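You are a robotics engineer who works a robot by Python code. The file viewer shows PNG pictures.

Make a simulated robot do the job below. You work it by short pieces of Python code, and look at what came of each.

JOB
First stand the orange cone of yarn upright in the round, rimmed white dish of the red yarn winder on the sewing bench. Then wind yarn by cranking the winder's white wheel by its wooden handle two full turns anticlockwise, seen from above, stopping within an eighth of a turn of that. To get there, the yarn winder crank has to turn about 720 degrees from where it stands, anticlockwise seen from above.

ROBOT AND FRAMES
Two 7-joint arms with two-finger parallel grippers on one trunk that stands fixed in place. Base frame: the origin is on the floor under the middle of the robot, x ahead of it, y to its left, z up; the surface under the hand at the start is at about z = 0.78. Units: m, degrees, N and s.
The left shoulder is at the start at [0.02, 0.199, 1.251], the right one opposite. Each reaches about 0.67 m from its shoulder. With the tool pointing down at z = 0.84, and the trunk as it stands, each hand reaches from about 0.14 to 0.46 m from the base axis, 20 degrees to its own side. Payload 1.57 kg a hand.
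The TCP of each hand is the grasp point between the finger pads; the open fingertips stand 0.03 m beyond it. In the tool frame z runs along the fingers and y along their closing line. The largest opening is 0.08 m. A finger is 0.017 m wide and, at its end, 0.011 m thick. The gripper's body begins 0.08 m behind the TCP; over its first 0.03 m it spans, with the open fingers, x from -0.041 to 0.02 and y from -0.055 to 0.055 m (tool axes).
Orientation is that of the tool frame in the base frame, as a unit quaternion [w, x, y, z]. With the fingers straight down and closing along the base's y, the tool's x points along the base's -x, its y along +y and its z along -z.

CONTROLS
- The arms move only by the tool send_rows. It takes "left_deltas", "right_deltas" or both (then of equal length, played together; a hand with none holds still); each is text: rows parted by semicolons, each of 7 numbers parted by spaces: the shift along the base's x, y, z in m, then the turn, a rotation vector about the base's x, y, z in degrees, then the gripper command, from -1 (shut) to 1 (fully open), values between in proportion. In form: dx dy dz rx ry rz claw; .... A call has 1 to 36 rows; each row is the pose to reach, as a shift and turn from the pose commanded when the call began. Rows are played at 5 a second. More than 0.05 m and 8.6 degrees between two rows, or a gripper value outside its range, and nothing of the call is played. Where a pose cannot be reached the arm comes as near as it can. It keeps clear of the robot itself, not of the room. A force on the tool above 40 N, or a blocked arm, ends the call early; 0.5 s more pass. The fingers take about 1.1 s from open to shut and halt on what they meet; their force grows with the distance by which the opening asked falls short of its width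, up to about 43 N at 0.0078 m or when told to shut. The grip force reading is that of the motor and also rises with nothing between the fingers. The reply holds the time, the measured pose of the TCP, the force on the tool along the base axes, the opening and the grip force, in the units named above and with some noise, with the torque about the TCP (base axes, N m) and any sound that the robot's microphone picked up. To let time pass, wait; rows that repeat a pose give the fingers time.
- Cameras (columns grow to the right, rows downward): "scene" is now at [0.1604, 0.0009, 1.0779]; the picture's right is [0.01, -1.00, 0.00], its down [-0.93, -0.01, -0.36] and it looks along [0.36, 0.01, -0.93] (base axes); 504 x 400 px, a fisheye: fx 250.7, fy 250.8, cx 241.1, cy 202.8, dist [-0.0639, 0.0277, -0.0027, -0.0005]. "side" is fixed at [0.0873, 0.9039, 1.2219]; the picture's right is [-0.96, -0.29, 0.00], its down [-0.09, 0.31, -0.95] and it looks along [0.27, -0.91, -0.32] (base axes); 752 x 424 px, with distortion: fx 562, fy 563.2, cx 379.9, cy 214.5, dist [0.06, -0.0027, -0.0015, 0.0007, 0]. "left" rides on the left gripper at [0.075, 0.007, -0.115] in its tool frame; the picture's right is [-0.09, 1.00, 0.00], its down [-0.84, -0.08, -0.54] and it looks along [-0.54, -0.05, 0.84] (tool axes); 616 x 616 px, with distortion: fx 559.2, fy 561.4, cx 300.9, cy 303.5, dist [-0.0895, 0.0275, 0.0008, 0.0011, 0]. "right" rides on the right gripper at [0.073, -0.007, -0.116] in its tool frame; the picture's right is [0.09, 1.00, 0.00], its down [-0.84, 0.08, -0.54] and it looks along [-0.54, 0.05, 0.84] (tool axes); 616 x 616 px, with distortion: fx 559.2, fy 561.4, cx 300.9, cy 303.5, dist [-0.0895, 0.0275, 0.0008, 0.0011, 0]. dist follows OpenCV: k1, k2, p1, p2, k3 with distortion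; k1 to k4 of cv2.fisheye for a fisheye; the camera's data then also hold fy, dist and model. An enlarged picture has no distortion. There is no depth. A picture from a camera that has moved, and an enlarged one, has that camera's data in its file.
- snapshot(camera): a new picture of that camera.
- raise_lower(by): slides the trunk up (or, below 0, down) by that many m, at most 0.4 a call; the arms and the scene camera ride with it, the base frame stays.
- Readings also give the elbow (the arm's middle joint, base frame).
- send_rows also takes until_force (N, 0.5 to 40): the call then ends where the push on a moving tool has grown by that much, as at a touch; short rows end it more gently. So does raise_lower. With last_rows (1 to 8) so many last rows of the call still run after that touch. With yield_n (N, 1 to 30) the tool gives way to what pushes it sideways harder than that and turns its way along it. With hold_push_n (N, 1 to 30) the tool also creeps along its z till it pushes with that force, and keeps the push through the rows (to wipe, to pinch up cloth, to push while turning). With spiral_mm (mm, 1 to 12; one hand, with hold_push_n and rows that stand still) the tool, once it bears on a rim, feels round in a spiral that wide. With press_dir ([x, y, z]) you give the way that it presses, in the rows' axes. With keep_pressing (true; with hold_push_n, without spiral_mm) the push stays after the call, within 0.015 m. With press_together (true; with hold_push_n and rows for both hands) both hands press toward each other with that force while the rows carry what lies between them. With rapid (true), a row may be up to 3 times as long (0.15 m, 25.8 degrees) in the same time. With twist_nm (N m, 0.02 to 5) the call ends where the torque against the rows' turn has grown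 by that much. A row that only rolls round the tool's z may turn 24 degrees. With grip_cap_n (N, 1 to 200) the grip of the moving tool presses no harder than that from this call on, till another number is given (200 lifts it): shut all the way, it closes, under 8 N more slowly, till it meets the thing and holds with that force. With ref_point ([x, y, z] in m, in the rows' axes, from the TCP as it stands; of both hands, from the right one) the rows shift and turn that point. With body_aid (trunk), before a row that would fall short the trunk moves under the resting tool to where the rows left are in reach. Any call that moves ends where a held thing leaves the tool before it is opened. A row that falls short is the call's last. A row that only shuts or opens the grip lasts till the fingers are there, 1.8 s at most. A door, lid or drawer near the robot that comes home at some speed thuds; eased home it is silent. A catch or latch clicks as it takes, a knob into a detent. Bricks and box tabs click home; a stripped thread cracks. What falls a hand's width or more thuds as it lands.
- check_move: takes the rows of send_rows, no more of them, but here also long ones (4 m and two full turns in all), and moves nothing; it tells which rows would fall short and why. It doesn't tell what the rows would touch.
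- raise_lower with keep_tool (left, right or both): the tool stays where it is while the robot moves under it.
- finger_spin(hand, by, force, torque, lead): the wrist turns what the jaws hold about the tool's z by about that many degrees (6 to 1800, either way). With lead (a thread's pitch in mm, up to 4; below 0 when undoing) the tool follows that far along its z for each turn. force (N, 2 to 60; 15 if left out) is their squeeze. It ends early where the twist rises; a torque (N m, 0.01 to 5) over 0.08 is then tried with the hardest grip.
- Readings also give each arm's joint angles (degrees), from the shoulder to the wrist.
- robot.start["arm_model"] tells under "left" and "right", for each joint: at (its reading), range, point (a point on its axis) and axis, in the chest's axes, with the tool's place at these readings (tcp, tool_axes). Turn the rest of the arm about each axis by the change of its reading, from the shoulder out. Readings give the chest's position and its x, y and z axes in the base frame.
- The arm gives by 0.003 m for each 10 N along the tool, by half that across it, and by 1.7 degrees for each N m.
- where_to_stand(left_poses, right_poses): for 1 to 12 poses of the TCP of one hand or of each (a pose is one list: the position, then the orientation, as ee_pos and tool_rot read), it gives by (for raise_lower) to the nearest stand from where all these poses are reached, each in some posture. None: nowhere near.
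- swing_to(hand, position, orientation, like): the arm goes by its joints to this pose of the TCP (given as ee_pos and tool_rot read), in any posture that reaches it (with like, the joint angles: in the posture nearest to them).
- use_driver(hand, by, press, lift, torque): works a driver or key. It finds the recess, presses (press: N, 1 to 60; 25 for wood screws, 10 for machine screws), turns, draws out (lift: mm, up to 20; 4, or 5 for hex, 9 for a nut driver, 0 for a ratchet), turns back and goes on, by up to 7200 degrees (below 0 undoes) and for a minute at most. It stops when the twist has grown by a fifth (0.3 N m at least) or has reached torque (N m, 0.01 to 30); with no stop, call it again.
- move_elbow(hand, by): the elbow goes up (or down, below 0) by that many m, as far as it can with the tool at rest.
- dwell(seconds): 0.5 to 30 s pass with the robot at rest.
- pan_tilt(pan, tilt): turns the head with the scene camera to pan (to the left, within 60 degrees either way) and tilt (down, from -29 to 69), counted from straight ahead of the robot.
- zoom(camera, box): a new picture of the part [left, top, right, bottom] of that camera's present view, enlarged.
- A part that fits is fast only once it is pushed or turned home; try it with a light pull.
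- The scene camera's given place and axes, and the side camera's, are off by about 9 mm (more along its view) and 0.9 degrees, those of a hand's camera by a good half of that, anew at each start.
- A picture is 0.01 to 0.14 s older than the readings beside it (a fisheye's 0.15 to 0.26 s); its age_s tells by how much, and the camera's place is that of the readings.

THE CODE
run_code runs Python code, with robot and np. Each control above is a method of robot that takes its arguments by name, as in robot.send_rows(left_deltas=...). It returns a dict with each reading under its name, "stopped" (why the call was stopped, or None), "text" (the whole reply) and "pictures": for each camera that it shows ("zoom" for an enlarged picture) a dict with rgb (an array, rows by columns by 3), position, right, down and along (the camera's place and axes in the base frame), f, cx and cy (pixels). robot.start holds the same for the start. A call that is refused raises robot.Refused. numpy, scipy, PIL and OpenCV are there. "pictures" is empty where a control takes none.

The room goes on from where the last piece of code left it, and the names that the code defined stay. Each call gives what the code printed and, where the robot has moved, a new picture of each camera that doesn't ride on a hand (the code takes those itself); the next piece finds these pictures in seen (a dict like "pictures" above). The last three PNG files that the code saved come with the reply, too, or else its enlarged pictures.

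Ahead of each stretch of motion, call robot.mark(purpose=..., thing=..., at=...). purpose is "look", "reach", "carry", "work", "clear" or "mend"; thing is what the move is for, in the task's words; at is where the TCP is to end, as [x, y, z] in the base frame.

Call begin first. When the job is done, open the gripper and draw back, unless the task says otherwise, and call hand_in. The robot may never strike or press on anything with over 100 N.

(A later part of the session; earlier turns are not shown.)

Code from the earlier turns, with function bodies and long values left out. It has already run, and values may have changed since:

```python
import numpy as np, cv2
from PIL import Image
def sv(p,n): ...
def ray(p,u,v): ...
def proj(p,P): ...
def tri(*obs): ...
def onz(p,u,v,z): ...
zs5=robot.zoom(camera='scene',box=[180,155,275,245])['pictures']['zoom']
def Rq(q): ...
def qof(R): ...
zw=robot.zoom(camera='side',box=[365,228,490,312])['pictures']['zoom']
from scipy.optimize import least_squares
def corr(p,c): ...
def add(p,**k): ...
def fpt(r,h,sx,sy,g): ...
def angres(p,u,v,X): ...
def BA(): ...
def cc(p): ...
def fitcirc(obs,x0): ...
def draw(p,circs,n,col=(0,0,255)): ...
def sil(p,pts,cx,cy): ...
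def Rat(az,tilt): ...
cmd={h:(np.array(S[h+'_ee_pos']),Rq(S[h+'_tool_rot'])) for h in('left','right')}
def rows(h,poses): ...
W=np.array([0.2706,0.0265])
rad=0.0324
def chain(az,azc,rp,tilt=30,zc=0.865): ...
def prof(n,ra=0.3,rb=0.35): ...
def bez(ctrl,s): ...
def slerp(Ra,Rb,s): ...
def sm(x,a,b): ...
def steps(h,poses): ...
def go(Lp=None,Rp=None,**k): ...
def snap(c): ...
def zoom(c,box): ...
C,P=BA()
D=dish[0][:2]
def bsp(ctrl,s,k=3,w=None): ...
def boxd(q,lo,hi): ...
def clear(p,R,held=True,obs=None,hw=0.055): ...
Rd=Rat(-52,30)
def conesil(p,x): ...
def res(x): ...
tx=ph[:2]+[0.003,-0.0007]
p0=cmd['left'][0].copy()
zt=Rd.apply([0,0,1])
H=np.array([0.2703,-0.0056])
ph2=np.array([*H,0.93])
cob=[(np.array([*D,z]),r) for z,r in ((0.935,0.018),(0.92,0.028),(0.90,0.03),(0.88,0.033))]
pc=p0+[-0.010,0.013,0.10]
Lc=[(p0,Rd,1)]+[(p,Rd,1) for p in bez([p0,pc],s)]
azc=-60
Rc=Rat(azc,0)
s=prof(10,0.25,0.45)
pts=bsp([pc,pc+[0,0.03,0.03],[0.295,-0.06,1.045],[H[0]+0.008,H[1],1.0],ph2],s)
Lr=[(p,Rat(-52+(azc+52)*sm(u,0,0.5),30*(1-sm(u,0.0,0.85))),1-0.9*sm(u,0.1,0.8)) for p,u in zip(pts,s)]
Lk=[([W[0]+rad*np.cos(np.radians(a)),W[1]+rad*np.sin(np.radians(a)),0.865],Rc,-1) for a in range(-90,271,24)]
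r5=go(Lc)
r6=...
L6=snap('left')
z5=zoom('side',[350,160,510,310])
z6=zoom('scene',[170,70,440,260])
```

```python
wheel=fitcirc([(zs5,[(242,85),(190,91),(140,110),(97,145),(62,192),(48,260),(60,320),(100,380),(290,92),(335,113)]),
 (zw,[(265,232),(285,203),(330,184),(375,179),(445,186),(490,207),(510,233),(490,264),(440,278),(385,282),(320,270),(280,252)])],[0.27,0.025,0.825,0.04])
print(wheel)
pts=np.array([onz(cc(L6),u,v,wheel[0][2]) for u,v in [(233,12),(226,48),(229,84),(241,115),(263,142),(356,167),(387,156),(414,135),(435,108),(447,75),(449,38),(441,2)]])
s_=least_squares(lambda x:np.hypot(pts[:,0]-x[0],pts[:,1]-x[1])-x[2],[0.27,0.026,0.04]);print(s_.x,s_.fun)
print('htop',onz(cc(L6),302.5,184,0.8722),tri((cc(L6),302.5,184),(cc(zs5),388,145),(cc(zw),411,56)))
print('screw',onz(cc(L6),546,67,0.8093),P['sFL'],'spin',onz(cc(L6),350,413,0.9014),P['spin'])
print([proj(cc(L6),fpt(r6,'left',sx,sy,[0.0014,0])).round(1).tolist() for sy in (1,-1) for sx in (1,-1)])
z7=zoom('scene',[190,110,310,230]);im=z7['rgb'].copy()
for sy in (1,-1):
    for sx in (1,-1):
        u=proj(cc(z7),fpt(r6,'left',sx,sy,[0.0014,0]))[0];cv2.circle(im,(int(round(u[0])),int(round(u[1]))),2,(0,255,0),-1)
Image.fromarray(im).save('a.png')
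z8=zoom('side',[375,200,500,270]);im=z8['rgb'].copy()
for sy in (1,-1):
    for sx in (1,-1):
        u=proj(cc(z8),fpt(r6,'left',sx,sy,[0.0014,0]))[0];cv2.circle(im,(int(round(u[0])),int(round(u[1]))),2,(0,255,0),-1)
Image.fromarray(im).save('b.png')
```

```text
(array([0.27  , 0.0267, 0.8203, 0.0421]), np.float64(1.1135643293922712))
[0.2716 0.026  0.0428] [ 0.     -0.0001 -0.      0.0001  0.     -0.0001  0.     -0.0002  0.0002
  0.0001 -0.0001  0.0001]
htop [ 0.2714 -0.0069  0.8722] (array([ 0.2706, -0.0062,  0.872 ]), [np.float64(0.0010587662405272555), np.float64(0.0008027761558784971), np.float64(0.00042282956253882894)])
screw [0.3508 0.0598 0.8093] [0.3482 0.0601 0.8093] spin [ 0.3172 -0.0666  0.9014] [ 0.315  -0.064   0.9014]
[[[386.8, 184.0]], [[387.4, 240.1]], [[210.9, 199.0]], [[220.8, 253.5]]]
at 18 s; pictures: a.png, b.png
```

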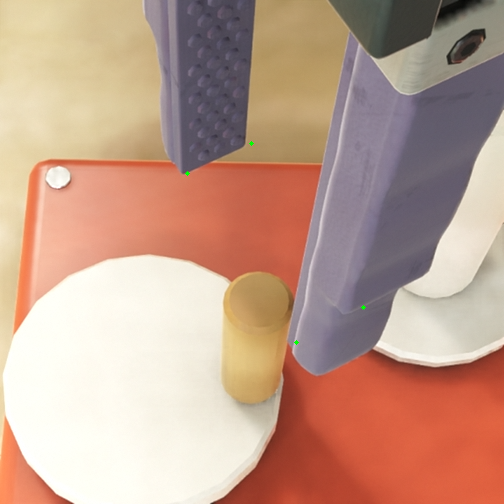

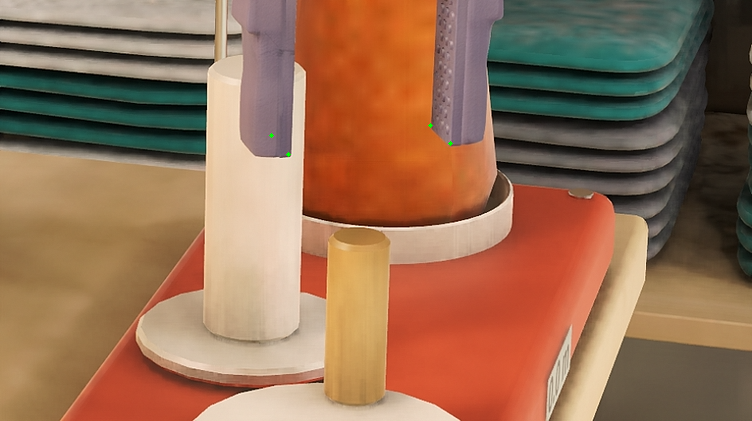

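```python
H=np.array([0.2706,-0.0059]);W=np.array([0.2706,0.0264]);rad=0.0323;zc=0.863
robot.mark(purpose='reach',thing="wooden handle of the winder's white wheel",at=[*H.tolist(),zc])
pts=bez([cmd['left'][0],[*H,zc]],prof(5))
r7=go([(p,Rc,0.1) for p in pts]+[(pts[-1],Rc,-1)],grip_cap_n=15)
L7=snap('left');sv(L7,'a.png')
sv(zoom('side',[365,210,510,310]),'b.png');sv(zoom('scene',[175,130,295,250]),'c.png')
```

```text
time: 22.1
left_ee_pos: [0.2694, -0.0063, 0.8627]
left_tool_rot: [-0.001, 0.501, 0.866, 0.0]
left_wrist_force: [-1.8, 0.3, -0.1]
left_wrist_torque: [-0.1, 0.14, 0.04]
left_width: 0.0178
left_grasp_force: 12.4
left_joint angles: [60.7, 7.5, -97.6, 87.4, 60.8, -78.5, 24.7]
left_elbow: [0.2276, 0.2019, 1.1273]
right_ee_pos: [0.3369, -0.3348, 1.0728]
right_tool_rot: [0.0, 0.0, 1.0, 0.0]
right_wrist_force: [-1.1, 0.6, -0.4]
right_wrist_torque: [0.04, 0.03, -0.02]
right_width: 0.08
right_grasp_force: 0.0
right_joint angles: [80.8, 68.3, -70.3, 96.6, -92.1, 101.4, -152.6]
right_elbow: [0.131, -0.4094, 1.2415]
left joints allow a turn about the tool's z of: [200.0, -190.0]
trunk travel left (down, up): [-0.625, 0.615]
chest position: [-0.0009, -0.0009, 1.2501]
chest axes: [[1.0, 0.0, -0.0004], [0.0, 1.0, 0.0], [0.0004, 0.0, 1.0]]
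head pan, tilt: [0.8, 68.8]
at 22 s; pictures: scene, side, a.png, b.png, c.png
```

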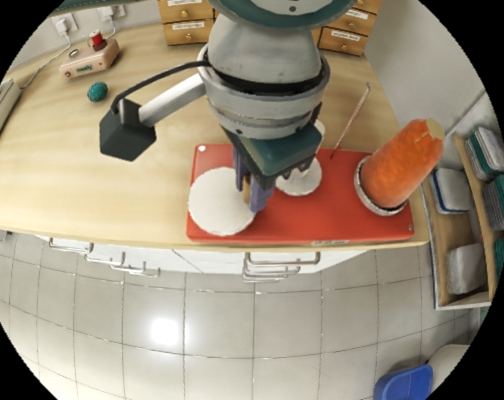

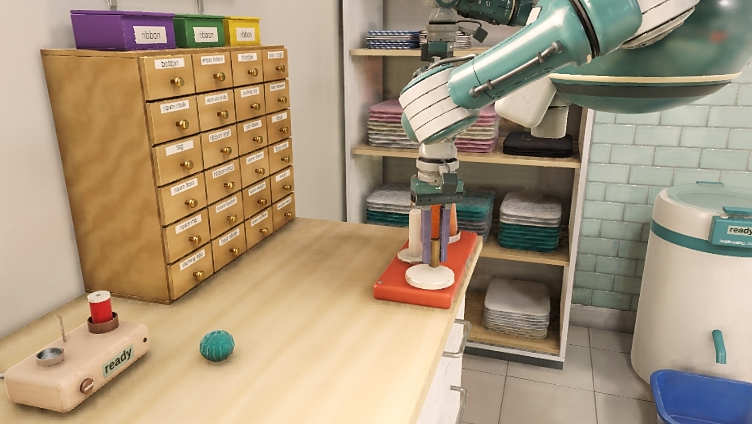

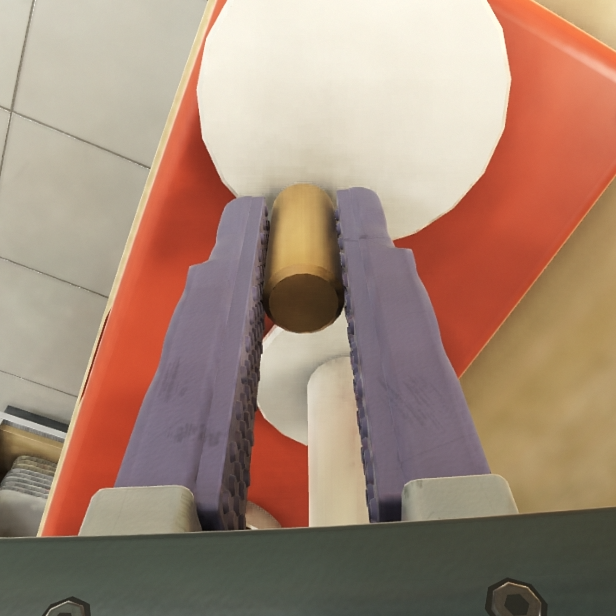

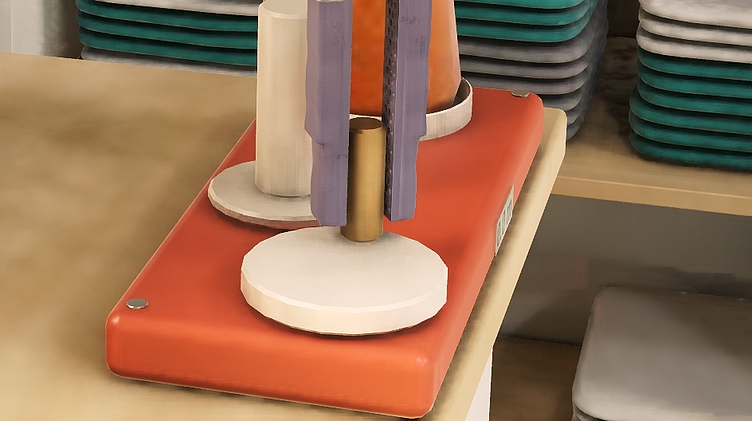

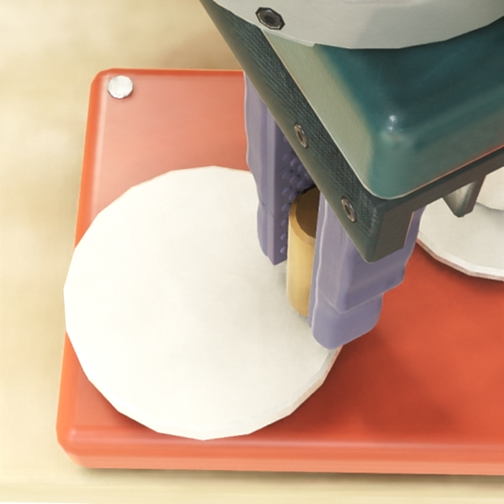

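```python
def cp(a): return np.array([W[0]+rad*np.cos(np.radians(a)),W[1]+rad*np.sin(np.radians(a)),zc])
robot.mark(purpose='work',thing='yarn winder crank',at=cp(90).tolist())
r8=go([(cp(-90+180*u),Rc,-1) for u in prof(14,0.2,0.15)])
L8=snap('left');sv(L8,'a.png')
sv(zoom('side',[365,210,510,310]),'b.png');sv(zoom('scene',[175,100,425,280]),'c.png')
```

```text
time: 26.0
left_ee_pos: [0.2728, 0.0647, 0.8647]
left_tool_rot: [0.0, 0.497, 0.868, 0.003]
left_wrist_force: [5.6, 10.0, 0.5]
left_wrist_torque: [-0.23, 0.19, 0.15]
left_width: 0.0169
left_grasp_force: 12.0
left_joint angles: [62.1, 23.1, -98.7, 99.9, 60.4, -76.6, 23.0]
left_elbow: [0.2199, 0.2711, 1.1387]
right_ee_pos: [0.3364, -0.3344, 1.0738]
right_tool_rot: [0.001, 0.0, 1.0, 0.001]
right_wrist_force: [0.4, -0.3, 0.1]
right_wrist_torque: [-0.02, 0.01, -0.02]
right_width: 0.08
right_grasp_force: 0.2
right_joint angles: [80.8, 68.3, -70.3, 96.6, -92.1, 101.4, -152.6]
right_elbow: [0.131, -0.4094, 1.2415]
left joints allow a turn about the tool's z of: [210.0, -210.0]
trunk travel left (down, up): [-0.625, 0.615]
chest position: [0.0015, 0.0012, 1.2496]
chest axes: [[1.0, 0.0, 0.001], [0.0, 1.0, 0.002], [-0.001, -0.002, 1.0]]
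head pan, tilt: [0.8, 68.8]
at 26 s; pictures: scene, side, a.png, b.png, c.png
```

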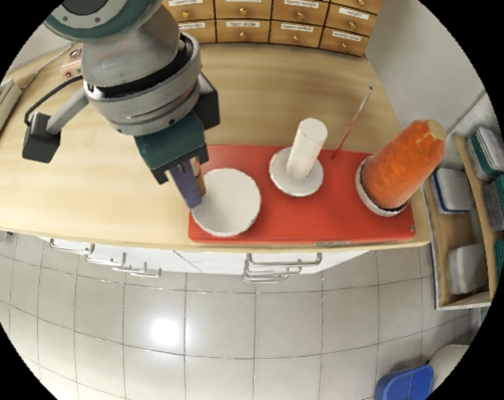

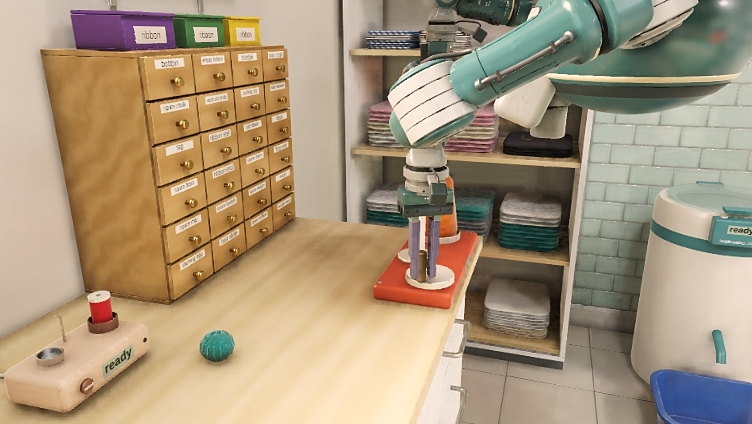

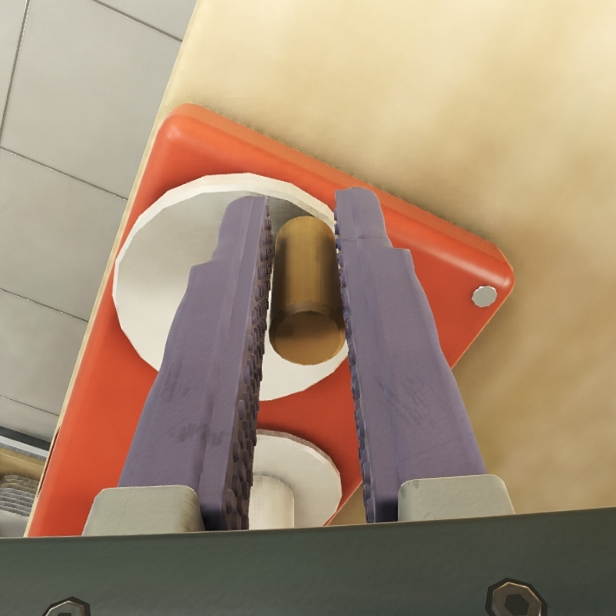

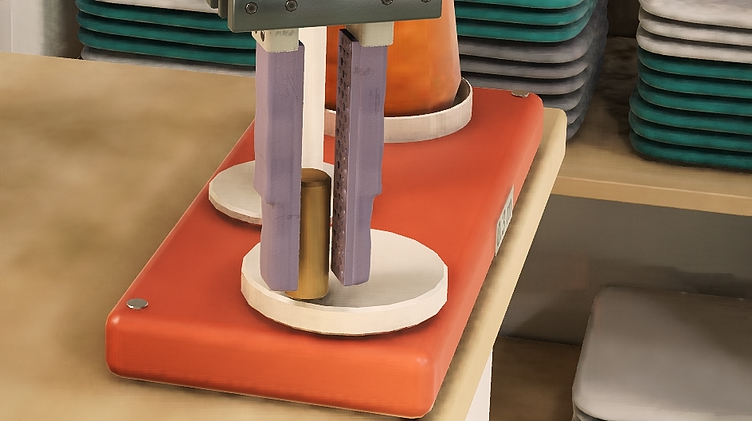

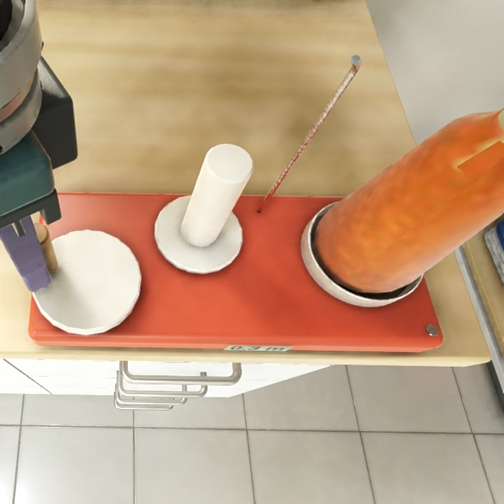

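```python
zl=zoom('left',[230,200,390,380]);sv(zl,'a.png')
rr=robot.snapshot(camera='left');print(rr.keys(),rr['text'])
def crop(p,b,k=5):
    im=cv2.resize(p['rgb'][b[1]:b[3],b[0]:b[2]],None,fx=k,fy=k,interpolation=cv2.INTER_CUBIC);return im
a=np.concatenate([crop(L6,[255,80,355,240],4),crop(L7,[255,180,355,340],4),crop(L8,[258,212,358,372],4)],1)
Image.fromarray(a).save('b.png')
zq=zoom('side',[385,235,475,295]);sv(zq,'c.png')
for p,r,uv in ((L7,r7,(304,303)),(L8,r8,(307.5,338))):
    X=onz(cc(p),*uv,0.872);print(X,Rq(r['left_tool_rot']).inv().apply(X-np.array(r['left_ee_pos'])),np.degrees(np.arctan2(X[1]-W[1],X[0]-W[0])),np.hypot(*(X[:2]-W)))
```

```text
dict_keys(['stopped', 'text', 'taken', 'pictures']) taken
[ 0.2717 -0.007   0.872 ] [-0.0017  0.0016 -0.0093] -88.14952949446356 0.03340958730551728
[0.2801 0.0552 0.872 ] [-0.0119  0.0016 -0.0073] 71.70363407477612 0.030370819209678532
at 26 s; pictures: a.png, b.png, c.png
```

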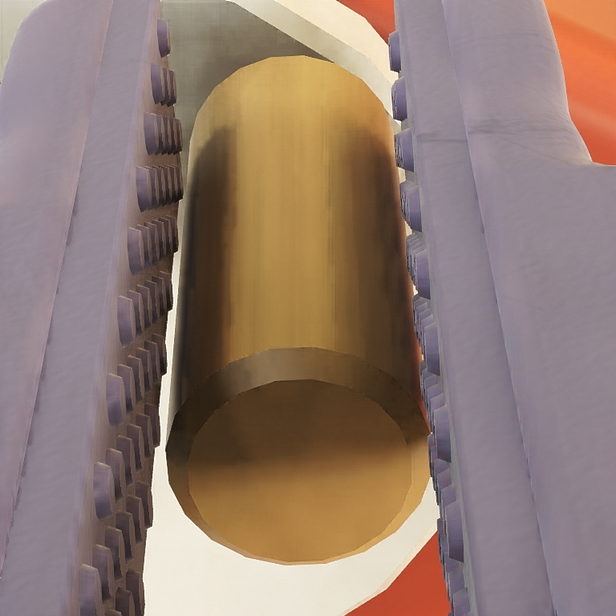

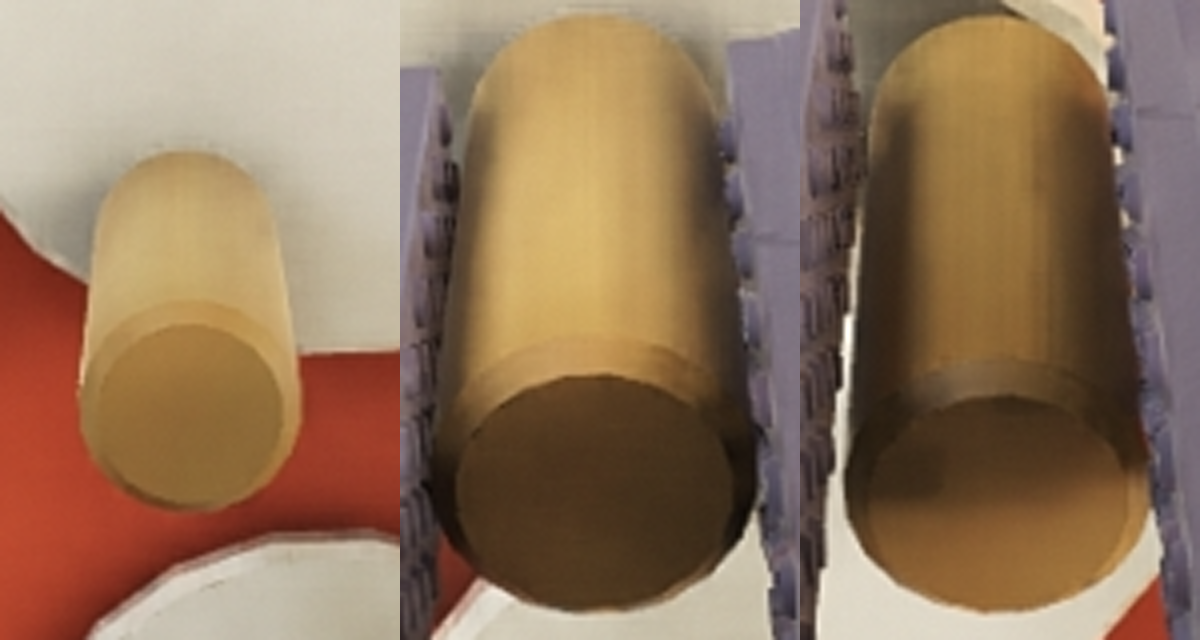

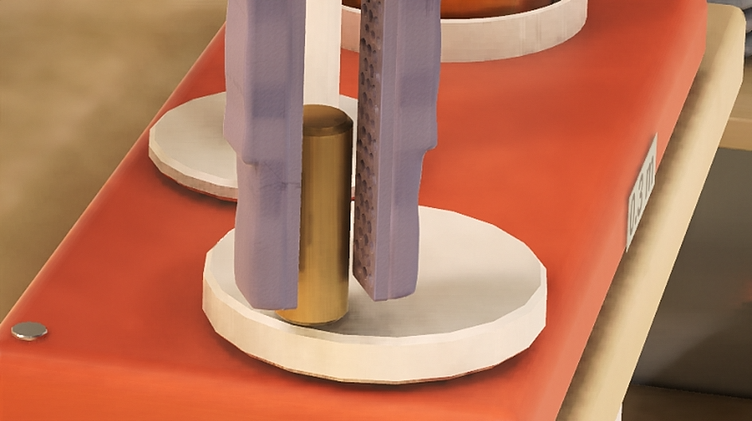

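```python
import time
# planar model in hand-fixed axes: a = closing line (azimuth 30), b = across the pads (azimuth 120); phi = crank angle - 30
def sim(path,phi0,mu,tw,bw,G,k,ea,eb,tail=0.6,dt=1e-3,r=0.0323,rh=0.0093,hwid=0.008):
    # path: (rows+1,N,2) commanded points at 5 Hz, the first being the start
    N=len(mu);phi=np.radians(phi0)*np.ones(N);om=np.zeros(N);e=np.stack([ea,eb],1)
    p=path[0]+e;pf=p.copy();kc=2e4;w=rh-G/kc+np.zeros(N);ft=np.zeros((2,N));I=3e-4
    smax=np.zeros(N);Fmax=np.zeros(N);n=len(path)-1;log=[]
    for i in range(int((n*0.2+tail)/dt)):
        u=min(i*dt/0.2,n-1e-9);j=int(u);pc=path[j]+(path[j+1]-path[j])*(u-j)+e
        pf+=(pc-pf)*dt/0.1
        hx,hy=r*np.cos(phi),r*np.sin(phi);Fx=np.zeros(N);Fy=np.zeros(N);T=np.zeros(N);Ns=np.zeros(N)
        if i==0: v=np.zeros((N,2))
        for m,sg in enumerate((1,-1)):
            qx=p[:,0]+sg*np.clip(sg*(hx-p[:,0]),w,w+0.011);qy=np.clip(hy,p[:,1]-hwid,p[:,1]+hwid)
            dx,dy=hx-qx,hy-qy;d=np.hypot(dx,dy)+1e-9;nx,ny=dx/d,dy/d;Nn=kc*np.maximum(0,rh-d)
            vt=(v[:,0]+om*qy)*(-ny)+(v[:,1]-om*qx)*nx
            ft[m]=np.clip(ft[m]+kc*vt*dt,-mu*Nn,mu*Nn)
            fx=Nn*nx-ft[m]*ny;fy=Nn*ny+ft[m]*nx
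            Fx-=fx;Fy-=fy;T+=qx*fy-qy*fx;Ns+=-sg*fx
        om2=om+dt*(T-bw*om)/I;om=np.sign(om2)*np.maximum(0,abs(om2)-dt*tw/I);phi+=om*dt
        v=(k[:,None]*(pf-p)+np.stack([Fx,Fy],1))/100;p+=v*dt
        w=np.maximum(0,w+dt*(Ns/2-G)/600)
        s=hy-p[:,1];smax=np.maximum(smax,abs(s));Fmax=np.maximum(Fmax,np.hypot(Fx,Fy))
        if i%200==0: log.append([np.degrees(phi),s*1e3,Fx,Fy])
    return dict(phi=np.degrees(phi),s=s*1e3,Fa=Fx,Fb=Fy,Tz=-T-(p[:,0]*Fy-p[:,1]*Fx),smax=smax*1e3,Fmax=Fmax,w=w,log=np.array(log))
import itertools
g=np.array(list(itertools.product([0.4,0.6,0.8,1.0,1.3],[0.01,0.04,0.1],[0.005,0.03])));N=len(g)
an=np.radians(np.r_[-120,-120+180*prof(14,0.2,0.15)])
path=np.stack([rad*np.cos(an),rad*np.sin(an)],1)[:,None,:]+np.zeros((1,N,2))
t0=time.time();o=sim(path,-120,g[:,0],g[:,1],g[:,2],12*np.ones(N),2000*np.ones(N),np.zeros(N),np.zeros(N));print(time.time()-t0)
print('seen: phi 42, s -10.5, Fa 9.9, Fb 5.9, Tz 0.15')
print(np.round(np.c_[g,o['phi'],o['s'],o['Fa'],o['Fb'],o['Tz'],o['w']*2e3],2))
```

```text
0.3061106204986572
seen: phi 42, s -10.5, Fa 9.9, Fb 5.9, Tz 0.15
[[  0.4    0.01   0.    20.52 -16.79   0.01   0.22   0.     0.  ]
 [  0.4    0.01   0.03  20.67 -16.77   0.02   0.38   0.     0.  ]
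 [  0.4    0.04   0.    21.41 -16.79   0.08   1.21   0.01   0.  ]
 [  0.4    0.04   0.03  17.14 -18.45   0.     0.    -0.     0.  ]
 [  0.4    0.1    0.    -1.27 -28.68   0.     0.    -0.     0.  ]
 [  0.4    0.1    0.03  -6.46 -31.6    0.     0.    -0.     0.  ]
 [  0.6    0.01   0.    28.53 -17.2    0.06   0.09   0.     4.57]
 [  0.6    0.01   0.03  24.48 -17.15   1.42   2.37   0.04   2.3 ]
 [  0.6    0.04   0.    23.43 -17.16   1.45   2.41   0.04   2.4 ]
 [  0.6    0.04   0.03  23.4  -17.12   1.27   2.68   0.04   0.67]
 [  0.6    0.1    0.    26.4  -16.97   4.02   6.7    0.1    0.  ]
 [  0.6    0.1    0.03  26.38 -16.97   4.01   6.69   0.1    0.  ]
 [  0.8    0.01   0.    38.19 -16.05  16.08  16.24   0.18   6.58]
 [  0.8    0.01   0.03  37.8  -16.26  15.94  16.36   0.17   5.55]
 [  0.8    0.04   0.    36.95 -16.18  16.76  15.42   0.18   6.1 ]
 [  0.8    0.04   0.03  36.63 -16.28  16.7   15.36   0.18   5.69]
 [  0.8    0.1    0.    34.68 -16.18  17.67  13.47   0.19   6.81]
 [  0.8    0.1    0.03  34.42 -16.32  16.13  13.72   0.18   6.76]
 [  1.     0.01   0.    38.49 -15.68  16.18  15.72   0.19   8.04]
 [  1.     0.01   0.03  38.26 -15.89  16.16  15.95   0.18   7.28]
 [  1.     0.04   0.    37.46 -15.76  16.89  14.96   0.19   7.86]
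 [  1.     0.04   0.03  37.25 -15.91  16.88  15.11   0.19   7.3 ]
 [  1.     0.1    0.    35.49 -15.76  18.29  13.2    0.2    8.07]
 [  1.     0.1    0.03  35.34 -15.82  18.32  13.23   0.2    7.88]
 [  1.3    0.01   0.    39.14 -14.68  16.12  14.22   0.21  10.95]
 [  1.3    0.01   0.03  39.11 -14.7   16.14  14.24   0.21  10.9 ]
 [  1.3    0.04   0.    38.34 -14.56  16.74  13.28   0.21  11.27]
 [  1.3    0.04   0.03  38.34 -14.55  16.75  13.26   0.21  11.3 ]
 [  1.3    0.1    0.    36.84 -14.26  17.89  11.33   0.22  12.02]
 [  1.3    0.1    0.03  36.95 -14.13  17.84  11.17   0.22  12.28]]
at 26 s; pictures: none, as the robot has not moved
```

```python
def shape(x,an):
    # x: (M,8) mm ; an: angles (rad) -> (len(an),M,2)
    B=np.stack([np.cos(an),np.sin(an),np.cos(3*an),np.sin(3*an)],1)
    return np.stack([rad*np.cos(an)[:,None]+B@x[:,:4].T*1e-3,rad*np.sin(an)[:,None]+B@x[:,4:8].T*1e-3],2)
rng=np.random.default_rng(0)
def draws(K): return dict(mu=rng.uniform(0.7,1.6,K),tw=rng.uniform(0.01,0.08,K),bw=rng.uniform(0.003,0.02,K),gf=rng.uniform(0.6,1.0,K),k=rng.uniform(1300,3000,K),ea=rng.uniform(-1,1,K)*1e-3,eb=rng.uniform(-1,1,K)*1e-3)
an=np.radians(90+np.r_[0,450*prof(32,0.1,0.1)])
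def ev(X,G,d):
    M=len(X);K=len(d['mu']);pa=np.repeat(shape(X,an),K,1);T=lambda a:np.tile(a,M)
    ph0=np.degrees(np.arccos(pa[0,:,0]/rad))
    o=sim(pa,ph0,T(d['mu']),T(d['tw']),T(d['bw']),G*T(d['gf']),T(d['k']),T(d['ea']),T(d['eb']),tail=0.3)
    return o['smax'].reshape(M,K),o['Fmax'].reshape(M,K),o
d=draws(16);best={}
t0=time.time()
for G in (4,7):
    m=np.array([1,0,0,0,0,5,0,0.]);sg=np.array([2,0,1,1,2,2,1,1.])
    for it in range(12):
        X=m+sg*rng.normal(size=(60,8));X[0]=m
        sm_,Fm,_=ev(X,G,d);c=np.minimum(sm_,20).mean(1)+0.3*np.minimum(sm_,20).max(1)+0.25*np.minimum(Fm,25).mean(1)
        el=X[np.argsort(c)[:10]];m=el.mean(0);sg=0.6*sg+0.45*el.std(0)
    best[G]=m
    sm_,Fm,_=ev(np.array([m,np.zeros(8)]),G,draws(200))
    print(G,m.round(1),'smax pct',np.percentile(sm_,[50,90,99],axis=1).T.round(1).tolist(),'F',np.percentile(Fm,[50,99],axis=1).T.round(1).tolist(),time.time()-t0)
```

```text
4 [-0.6  0.   1.  -1.1  3.1  5.8  3.4 -2.1] smax pct [[17.2, 17.2, 17.3], [16.8, 56.4, 62.2]] F [[48.7, 68.9], [50.7, 76.0]] 17.54405665397644
7 [ 3.5  0.  -3.4 -3.  -2.  -3.3 -2.1  2. ] smax pct [[6.8, 8.1, 17.2], [15.9, 17.3, 19.6]] F [[28.5, 43.0], [51.2, 70.8]] 34.588210344314575
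at 26 s; pictures: none, as the robot has not moved
```

```python
from scipy.ndimage import map_coordinates,gaussian_filter1d,gaussian_filter
def unwrap(p,uvtop,uvbase,r=0.0093):
    top=onz(cc(p),*uvtop,0.872);az=np.radians(np.linspace(120-70,120+70,420));zz=np.linspace(0.824,0.868,160)
    A,Z=np.meshgrid(az,zz)
    uv=proj(cc(p),np.stack([top[0]+r*np.cos(A).ravel(),top[1]+r*np.sin(A).ravel(),Z.ravel()],1))
    im=np.log(p['rgb'].astype(float).sum(2)+5)
    return map_coordinates(im,[uv[:,1],uv[:,0]],order=3).reshape(A.shape)
us=[unwrap(L6,(302.5,184),0),unwrap(L7,(304,303),0),unwrap(L8,(307.5,338),0),unwrap(zl,(301,471),0)]
hp=[gaussian_filter1d(u-gaussian_filter1d(u,14,axis=1),6,axis=0) for u in us]
Image.fromarray(np.clip(128+np.concatenate(hp,0)*4000,0,255).astype(np.uint8)).resize((840,960)).save('a.png')
pr_=[h[10:90,100:320].mean(0) for h in hp];pr_=[x-gaussian_filter1d(x,12) for x in pr_];print(np.corrcoef(pr_).round(2))
```

```text
[[ 1.   -0.23  0.24 -0.05]
 [-0.23  1.   -0.11  0.1 ]
 [ 0.24 -0.11  1.    0.36]
 [-0.05  0.1   0.36  1.  ]]
at 26 s; pictures: a.png
```

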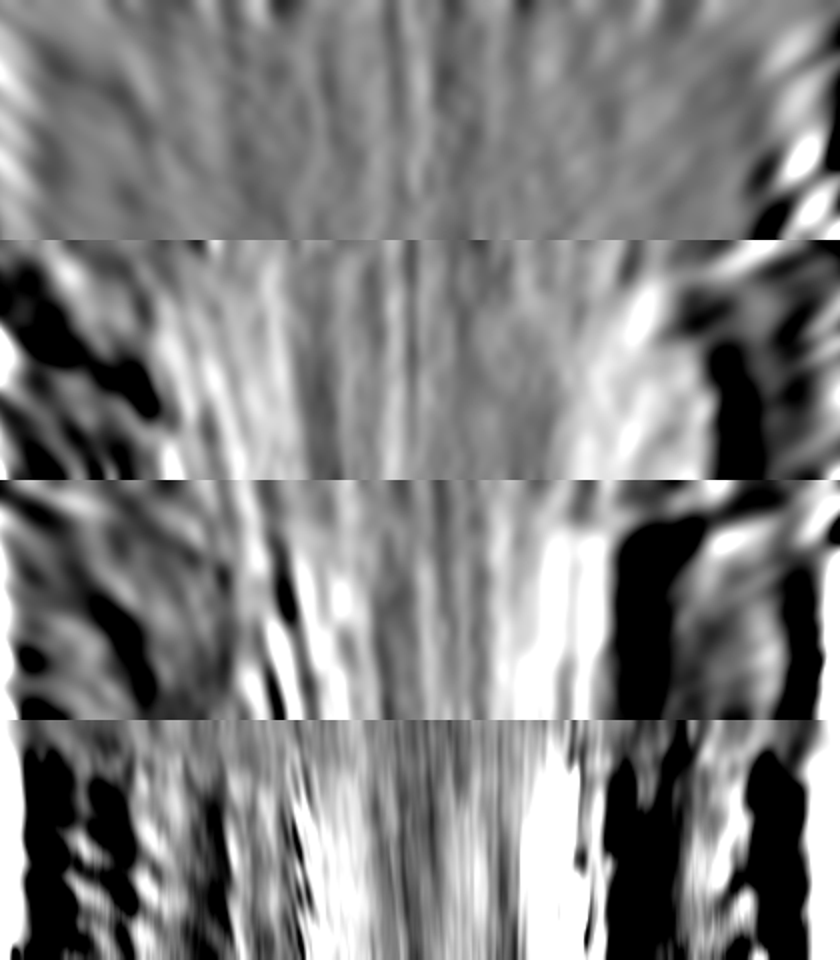

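```python
def ony(p,u,v,y):
    o,d=ray(cc(p),u,v);return o+d*(y-o[1])/d[1]
print('handle base before',onz(cc(zw),409,187,0.8222),'now',onz(cc(zq),320,314,0.8222),ony(zq,320,314,0.057),ony(zq,325,115,0.057))
print('wheel ends',ony(zq,203,275,0.026),ony(zq,547,278,0.026),ony(zq,375,276,0.026))
im=zq['rgb'].copy()
for sy in (1,-1):
    for sx in (1,-1):
        u=proj(cc(zq),fpt(r8,'left',sx,sy,[0.0014,0]))[0];cv2.circle(im,(int(round(u[0])),int(round(u[1]))),2,(0,255,0),-1)
Image.fromarray(im).save('a.png')
for p,r,uvs in ((L7,r7,[(205,40),(197,88),(202,135),(222,180),(397,239),(440,217),(478,180),(503,135),(511,85),(505,35)]),(L8,r8,[(113,280),(119,322),(137,355),(158,376),(268,401),(305,390),(340,366)])):
    pts=np.array([onz(cc(p),u,v,0.8203) for u,v in uvs])
    s_=least_squares(lambda x:np.r_[np.hypot(pts[:,0]-x[0],pts[:,1]-x[1])-x[2],x[2]-0.0422],[0.27,0.026,0.04]);print(s_.x,'cam in tool',Rq(r['left_tool_rot']).inv().apply(p['position']-np.array(r['left_ee_pos'])))
N=6000
pm=dict(mu=rng.uniform(0.3,2,N),tw=rng.uniform(0.005,0.12,N),bw=rng.uniform(0.002,0.04,N),G=rng.uniform(5,15,N),k=rng.uniform(1200,2600,N),ea=rng.normal(1,1,N)*1e-3,eb=rng.normal(0,1.2,N)*1e-3)
a0=np.radians(np.r_[-120,-120+180*prof(14,0.2,0.15)])
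path=np.stack([rad*np.cos(a0),rad*np.sin(a0)],1)[:,None,:]+np.zeros((1,N,2))
o=sim(path,-119,pm['mu'],pm['tw'],pm['bw'],pm['G'],pm['k'],pm['ea'],pm['eb'],r=0.032,hwid=0.0085)
c=((o['phi']-42)/3)**2+((o['s']+11)/1.2)**2+((o['Fa']-9.9)/3)**2+((o['Fb']-5.9)/3)**2
ii=np.argsort(c)[:20]
print(np.round(np.c_[c,pm['mu'],pm['tw'],pm['bw'],pm['G'],pm['k']/1e3,pm['ea']*1e3,pm['eb']*1e3,o['phi'],o['s'],o['Fa'],o['Fb'],o['w']*2e3][ii],2).tolist())
```

```text
handle base before [ 0.2697 -0.0068  0.8222] now [0.2763 0.0591 0.8222] [0.2767 0.057  0.8212] [0.2766 0.057  0.8724]
wheel ends [0.3136 0.026  0.8134] [0.2276 0.026  0.8237] [0.27   0.026  0.8187]
[0.2715 0.0266 0.043 ] cam in tool [ 0.0745  0.0079 -0.1155]
[0.2708 0.0228 0.0425] cam in tool [ 0.0751  0.0078 -0.1159]
[[0.02, 1.87, 0.05, 0.03, 5.19, 1.59, 1.15, 0.97, 42.18, -11.09, 9.71, 5.77, 17.26], [0.09, 1.39, 0.03, 0.01, 5.58, 1.68, 1.29, 0.48, 41.98, -10.68, 10.15, 6.12, 17.45], [0.14, 0.57, 0.01, 0.01, 9.44, 1.63, 1.78, 0.19, 40.91, -10.95, 9.68, 6.12, 16.91], [0.16, 0.65, 0.04, 0.01, 8.89, 1.99, 2.27, 1.96, 42.02, -11.48, 9.98, 5.9, 16.63], [0.17, 1.77, 0.02, 0.03, 5.32, 1.38, 0.68, -0.01, 41.3, -11.35, 9.5, 6.21, 17.07], [0.2, 0.96, 0.04, 0.03, 5.97, 1.7, 1.79, 0.4, 41.01, -10.67, 10.04, 5.62, 17.42], [0.2, 1.37, 0.07, 0.02, 5.65, 2.09, 1.77, 1.74, 42.78, -10.88, 10.94, 6.05, 17.34], [0.2, 1.05, 0.05, 0.02, 5.27, 2.15, 1.64, 1.82, 42.76, -11.15, 10.65, 6.65, 18.05], [0.2, 1.83, 0.06, 0.01, 5.83, 1.57, 1.26, 0.87, 41.29, -10.81, 9.92, 4.85, 17.37], [0.21, 0.61, 0.06, 0.01, 5.13, 2.13, 1.88, 1.06, 41.46, -10.62, 10.72, 5.89, 18.67], [0.25, 0.47, 0.03, 0.04, 7.2, 1.8, 2.24, 0.45, 40.53, -10.97, 10.14, 6.03, 17.13], [0.25, 1.95, 0.02, 0.02, 6.97, 1.36, 0.15, -0.06, 40.78, -11.31, 10.34, 5.89, 16.94], [0.26, 1.61, 0.04, 0.03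, 7.41, 1.82, 1.63, 1.82, 41.89, -11.57, 10.38, 5.75, 16.71], [0.26, 1.31, 0.02, 0.04, 5.79, 1.71, 1.33, 0.85, 42.07, -11.43, 10.15, 6.95, 16.95], [0.26, 1.69, 0.04, 0.01, 5.32, 1.55, 0.93, -0.25, 41.47, -10.44, 10.22, 6.05, 17.59], [0.27, 1.76, 0.01, 0.02, 7.23, 1.43, 1.28, 0.81, 41.25, -11.04, 9.06, 4.84, 17.1], [0.28, 1.96, 0.05, 0.0, 6.28, 1.78, 0.93, 0.64, 42.0, -10.9, 11.31, 6.59, 17.25], [0.31, 1.98, 0.03, 0.01, 5.5, 1.72, 0.93, 0.44, 42.83, -10.64, 10.48, 6.87, 17.46], [0.32, 1.79, 0.05, 0.02, 5.13, 2.29, 1.19, 1.94, 43.03, -11.06, 10.88, 6.8, 19.12], [0.33, 0.59, 0.03, 0.01, 6.01, 1.66, 1.6, -0.1, 41.12, -10.42, 10.06, 5.98, 17.53]]
at 26 s; pictures: a.png
```

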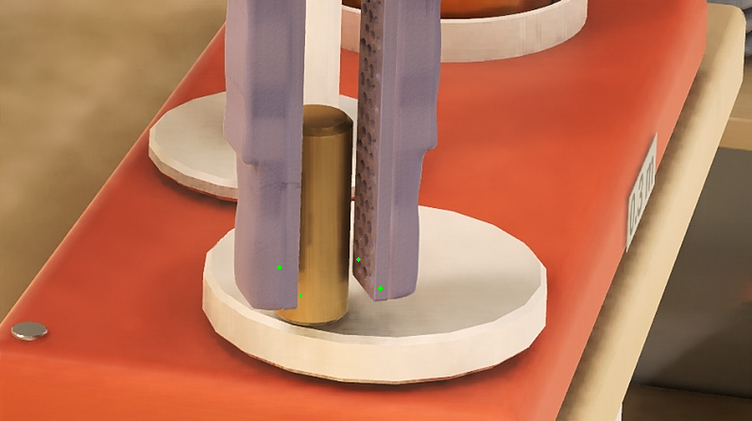

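```python
def shape2(X,an):
    # X: lead s0, end s1 (mm), roll start, roll end (deg), preload sin, preload cos (mm)
    ph=np.degrees(an)[:,None];s0,s1,f0,f1,ps,pc_=[X[None,:,i] for i in range(6)]
    q=(ph-f0)%360;sgn=np.where(q<180,1,-1);q=q%180;L=np.clip(f1-f0,20,175)
    s=sgn*np.where(q<L,s0+(-s1-s0)*q/L,-s1+(s1-s0)*(q-L)/(180-L))
    a=0.032*np.cos(an)[:,None]+1e-3*(ps*np.sin(an)[:,None]+pc_*np.cos(an)[:,None])
    return np.stack([a,0.032*np.sin(an)[:,None]-s*1e-3],2)
def draws(K): return dict(mu=rng.uniform(0.6,1.6,K),tw=rng.uniform(0.01,0.07,K),bw=rng.uniform(0.003,0.02,K),gf=rng.uniform(0.45,0.9,K),k=rng.uniform(1100,2000,K),ea=rng.uniform(-1.5,1.5,K)*1e-3,eb=rng.uniform(-1.5,1.5,K)*1e-3)
an=np.radians(110+np.r_[0,450*prof(32,0.1,0.1)])
def ev(X,G,d,hw):
    M=len(X);K=len(d['mu']);pa=np.repeat(shape2(X,an),K,1);T=lambda a:np.tile(a,M)
    ph0=np.degrees(np.arccos((pa[0,:,0]+T(d['ea']))/0.032))
    o=sim(pa,ph0,T(d['mu']),T(d['tw']),T(d['bw']),G*T(d['gf']),T(d['k']),T(d['ea']),T(d['eb']),tail=0.3,r=0.032,hwid=hw)
    return o['smax'].reshape(M,K),o['Fmax'].reshape(M,K),o
d=draws(16);dd=draws(200);best={};t0=time.time()
def opt(G,hw,its=12):
    m=np.array([6,6,-15,75,0,0.5]);sg=np.array([2,2,15,15,2,1.5])
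    for it in range(its):
        X=m+sg*rng.normal(size=(50,6));X[0]=m
        sm_,Fm,_=ev(X,G,d,hw);ex=np.clip(sm_-hw*1e3+3,0,15);c=ex.mean(1)+0.3*ex.max(1)+0.3*np.minimum(Fm,40).mean(1)
        el=X[np.argsort(c)[:8]];m=el.mean(0);sg=0.6*sg+0.45*el.std(0)
    best[G,hw]=m
    sm_,Fm,_=ev(np.array([m]),G,dd,hw)
    print(G,hw,m.round(1),'smax pct',np.percentile(sm_,[50,90,99]).round(1),'F',np.percentile(Fm,[50,90,99]).round(1),time.time()-t0)
opt(7,0.0085);opt(15,0.0085);opt(7,0.0135)
for az,tl in ((-60,20),(-75,20),(-90,25)):
    Lk=[([W[0]+0.038*np.cos(np.radians(a)),W[1]+0.038*np.sin(np.radians(a)),0.86],Rat(az,tl),-1) for a in range(90,451,24)]
    print(az,tl,robot.check_move(left_deltas=rows('left',Lk))['text'])
```

```text
7 0.0085 [ 10.5  -1.1   9.9 121.3  -2.9   1.4] smax pct [ 8.4 17.7 19.6] F [23.7 33.9 45.3] 16.42387056350708
15 0.0085 [  4.3   1.2 -11.  106.   -0.4  -0.5] smax pct [17.6 17.7 18.1] F [31.3 39.5 45.3] 32.43465042114258
7 0.0135 [ 8.2  6.3 -7.4 54.9 -2.1  1.2] smax pct [10.8 12.4 26.1] F [ 8.5 10.8 52.8] 47.53991627693176
-60 20 every row is in reach
-75 20 every row is in reach
-90 25 every row is in reach
at 26 s; pictures: scene, side
```

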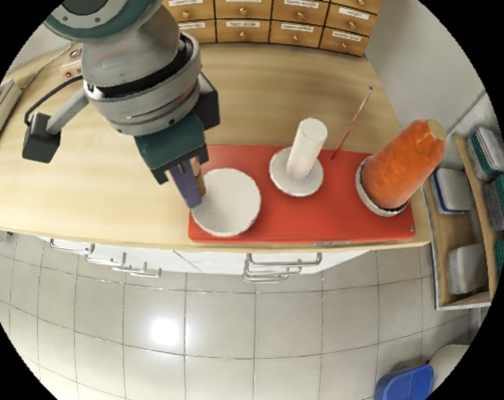

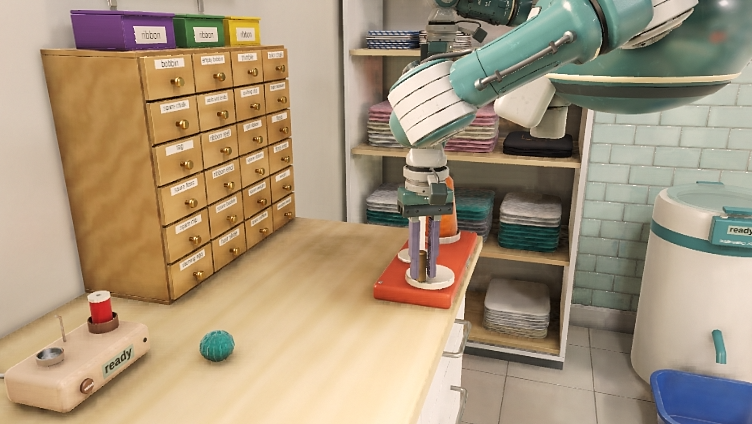

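```python
t0=time.time();d=draws(24)
opt(7,0.018,10);opt(10,0.018,10)
def world(ab,az,z=0.860,b0=0.0034):
    A=np.radians(az+90);ea_=np.array([np.cos(A),np.sin(A)]);eb_=np.array([-np.sin(A),np.cos(A)])
    return np.array([*(W+ab[0]*ea_+(ab[1]+b0)*eb_),z])
for az,tl in ((-60,30),(-70,30),(-80,30),(-90,30)):
    ab=shape2(best[7,0.018][None],np.radians(np.arange(50,420,20)))[:,0]
    Lk=[(world(x,az),Rat(az,tl),-1) for x in ab]
    print(az,tl,robot.check_move(left_deltas=rows('left',Lk))['text'],np.min([clear(p,R,False,hw=0.03) for p,R,g in Lk],0))
```

```text
7 0.018 [ 10.8  11.7 -40.5  84.   -2.3  -0.2] smax pct [13.5 14.5 15.3] F [5.6 7.3 8.5] 15.367237567901611
10 0.018 [  8.1  11.8 -35.6  85.2  -4.2   0.3] smax pct [13.5 14.5 15.3] F [ 6.7  9.  10.3] 29.88902497291565
-60 30 every row is in reach [0.982  0.0196 0.066  0.1436]
-70 30 every row is in reach [0.982  0.0193 0.0657 0.143 ]
-80 30 every row is in reach [0.982  0.0159 0.0631 0.1409]
-90 30 every row is in reach [0.982  0.0119 0.0585 0.1374]
at 26 s; pictures: scene, side
```

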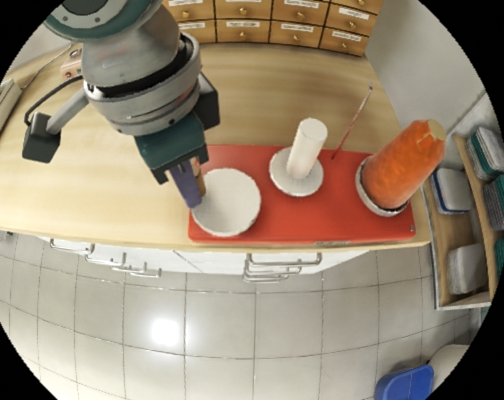

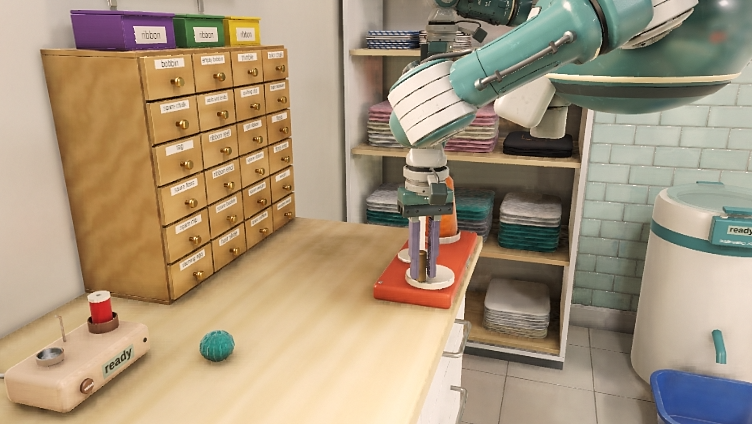

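```python
XS=np.array([[9,9.5,-28,76,-2.3,0.2]])
sm_,Fm,_=ev(XS,7,dd,0.018);print(np.percentile(sm_,[50,90,100]),np.percentile(Fm,[50,90,100]))
azk=-65;Rk=Rat(azk,30);ph0=77-(azk+90)
ab=shape2(XS,np.radians([ph0]))[0,0];ab[0]=0.032*np.cos(np.radians(ph0))
pk=world(ab,azk,0.861);print(pk,cmd['left'][0])
assert Fm.max()<16
s=prof(5,0.2,0.2)
Lm=[(np.array([0.2725,0.0635,0.863]),Rc,-0.33)]+[(np.array([0.2725,0.0635,0.863])*(1-u)+pk*u,Rat(-60-5*u,30*u),-0.33) for u in s]+[(pk,Rk,-1)]
print(steps('left',Lm))
robot.mark(purpose='mend',thing="wooden handle of the winder's white wheel",at=pk.tolist())
r9=go(Lm,grip_cap_n=7)
L9=snap('left');sv(L9,'a.png')
zq2=zoom('side',[385,235,475,295]);sv(zq2,'b.png');sv(zoom('scene',[150,130,290,260]),'c.png')
```

```text
[12.1718 13.4489 14.7275] [ 7.0591  8.7542 10.5788]
[0.2742 0.0654 0.861 ] [0.2706 0.0587 0.863 ]
(np.float64(0.005162363799656126), np.float64(7.117065481468814))
time: 29.3
left_ee_pos: [0.2738, 0.0667, 0.8622]
left_tool_rot: [0.218, 0.52, 0.814, -0.139]
left_wrist_force: [-1.2, 0.7, -0.2]
left_wrist_torque: [-0.05, 0.08, -0.04]
left_width: 0.0179
left_grasp_force: 8.8
left_joint angles: [53.2, 46.2, -99.3, 113.9, 40.7, -41.0, 17.6]
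left_elbow: [0.167, 0.3533, 1.1359]
right_ee_pos: [0.3351, -0.3352, 1.0729]
right_tool_rot: [0.0, 0.0, 1.0, 0.0]
right_wrist_force: [0.5, 0.2, 0.0]
right_wrist_torque: [-0.03, 0.0, 0.02]
right_width: 0.08
right_grasp_force: 0.0
right_joint angles: [80.9, 68.3, -70.3, 96.5, -92.1, 101.5, -152.5]
right_elbow: [0.1307, -0.4116, 1.2395]
left joints allow a turn about the tool's z of: [250.0, -230.0]
trunk travel left (down, up): [-0.625, 0.615]
chest position: [0.0006, -0.0007, 1.2494]
chest axes: [[1.0, 0.0, 0.0], [0.0, 1.0, 0.0], [0.0, 0.0, 1.0]]
head pan, tilt: [0.8, 68.8]
at 29 s; pictures: scene, side, a.png, b.png, c.png
```

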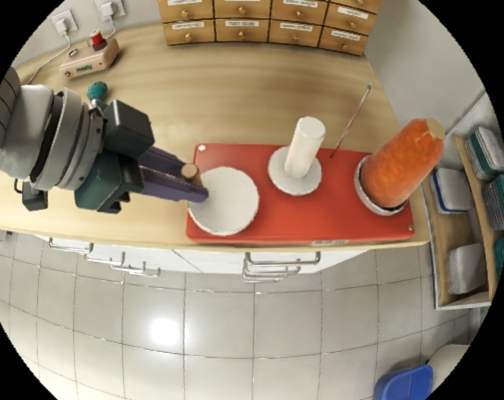

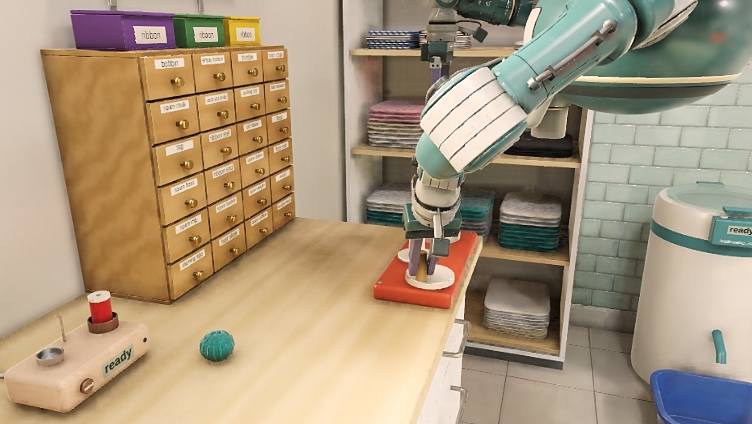

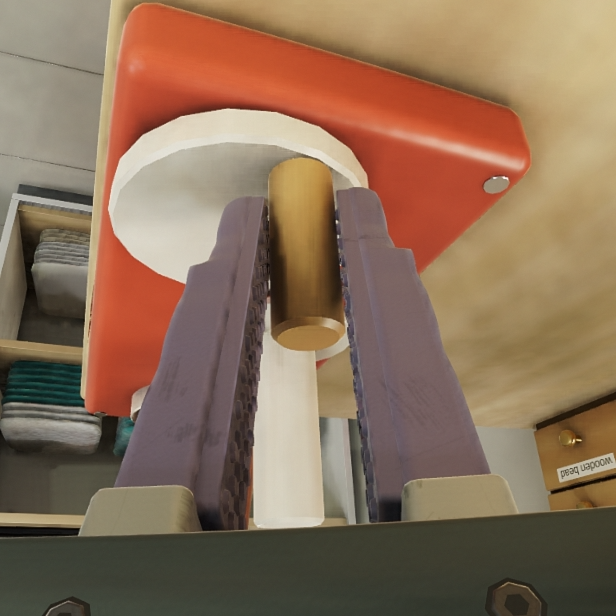

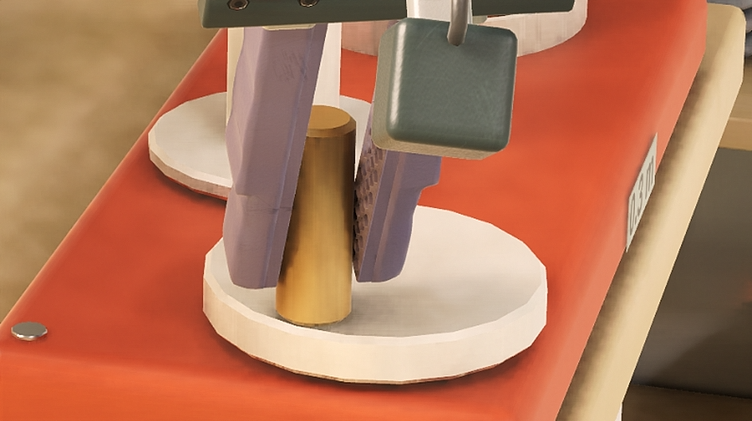

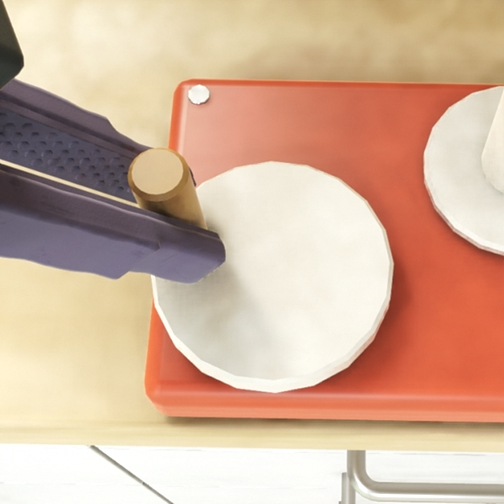

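```python
def crank(f0,f1,n,ra=0.15,rb=0.12):
    f=f0+(f1-f0)*prof(n,ra,rb)
    return [(world(x,azk,0.861),Rk,-1) for x in shape2(XS,np.radians(f))[:,0]]
Lk=crank(53,290,18)
print(steps('left',Lk),robot.check_move(left_deltas=rows('left',Lk))['text'])
robot.mark(purpose='work',thing='yarn winder crank',at=Lk[-1][0].tolist())
r10=go(Lk);print(Lk[-1][0])
L10=snap('left');sv(L10,'a.png')
zq3=zoom('side',[385,230,475,295]);sv(zq3,'b.png');zc3=zoom('scene',[170,110,370,270]);sv(zc3,'c.png')
```

```text
(np.float64(0.010792858633367639), np.float64(0.0)) every row is in reach
time: 33.4
left_ee_pos: [0.296, -0.0005, 0.8615]
left_tool_rot: [0.217, 0.519, 0.814, -0.141]
left_wrist_force: [-5.8, 1.6, 2.9]
left_wrist_torque: [0.1, -0.08, 0.1]
left_width: 0.0178
left_grasp_force: 9.9
left_joint angles: [52.1, 30.2, -94.5, 103.4, 42.2, -47.4, 18.9]
left_elbow: [0.1902, 0.2987, 1.1118]
right_ee_pos: [0.3352, -0.3347, 1.073]
right_tool_rot: [-0.001, 0.0, 1.0, 0.0]
right_wrist_force: [-0.1, 0.1, -0.5]
right_wrist_torque: [-0.05, 0.03, -0.01]
right_width: 0.08
right_grasp_force: 0.2
right_joint angles: [80.9, 68.3, -70.3, 96.5, -92.1, 101.5, -152.5]
right_elbow: [0.1307, -0.4116, 1.2395]
left joints allow a turn about the tool's z of: [260.0, -220.0]
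trunk travel left (down, up): [-0.625, 0.615]
chest position: [0.0004, 0.0, 1.2489]
chest axes: [[1.0, 0.0, -0.001], [0.0, 1.0, 0.0003], [0.001, -0.0003, 1.0]]
head pan, tilt: [0.8, 68.8]
[ 0.2977 -0.0006  0.861 ]
at 33 s; pictures: scene, side, a.png, b.png, c.png
```

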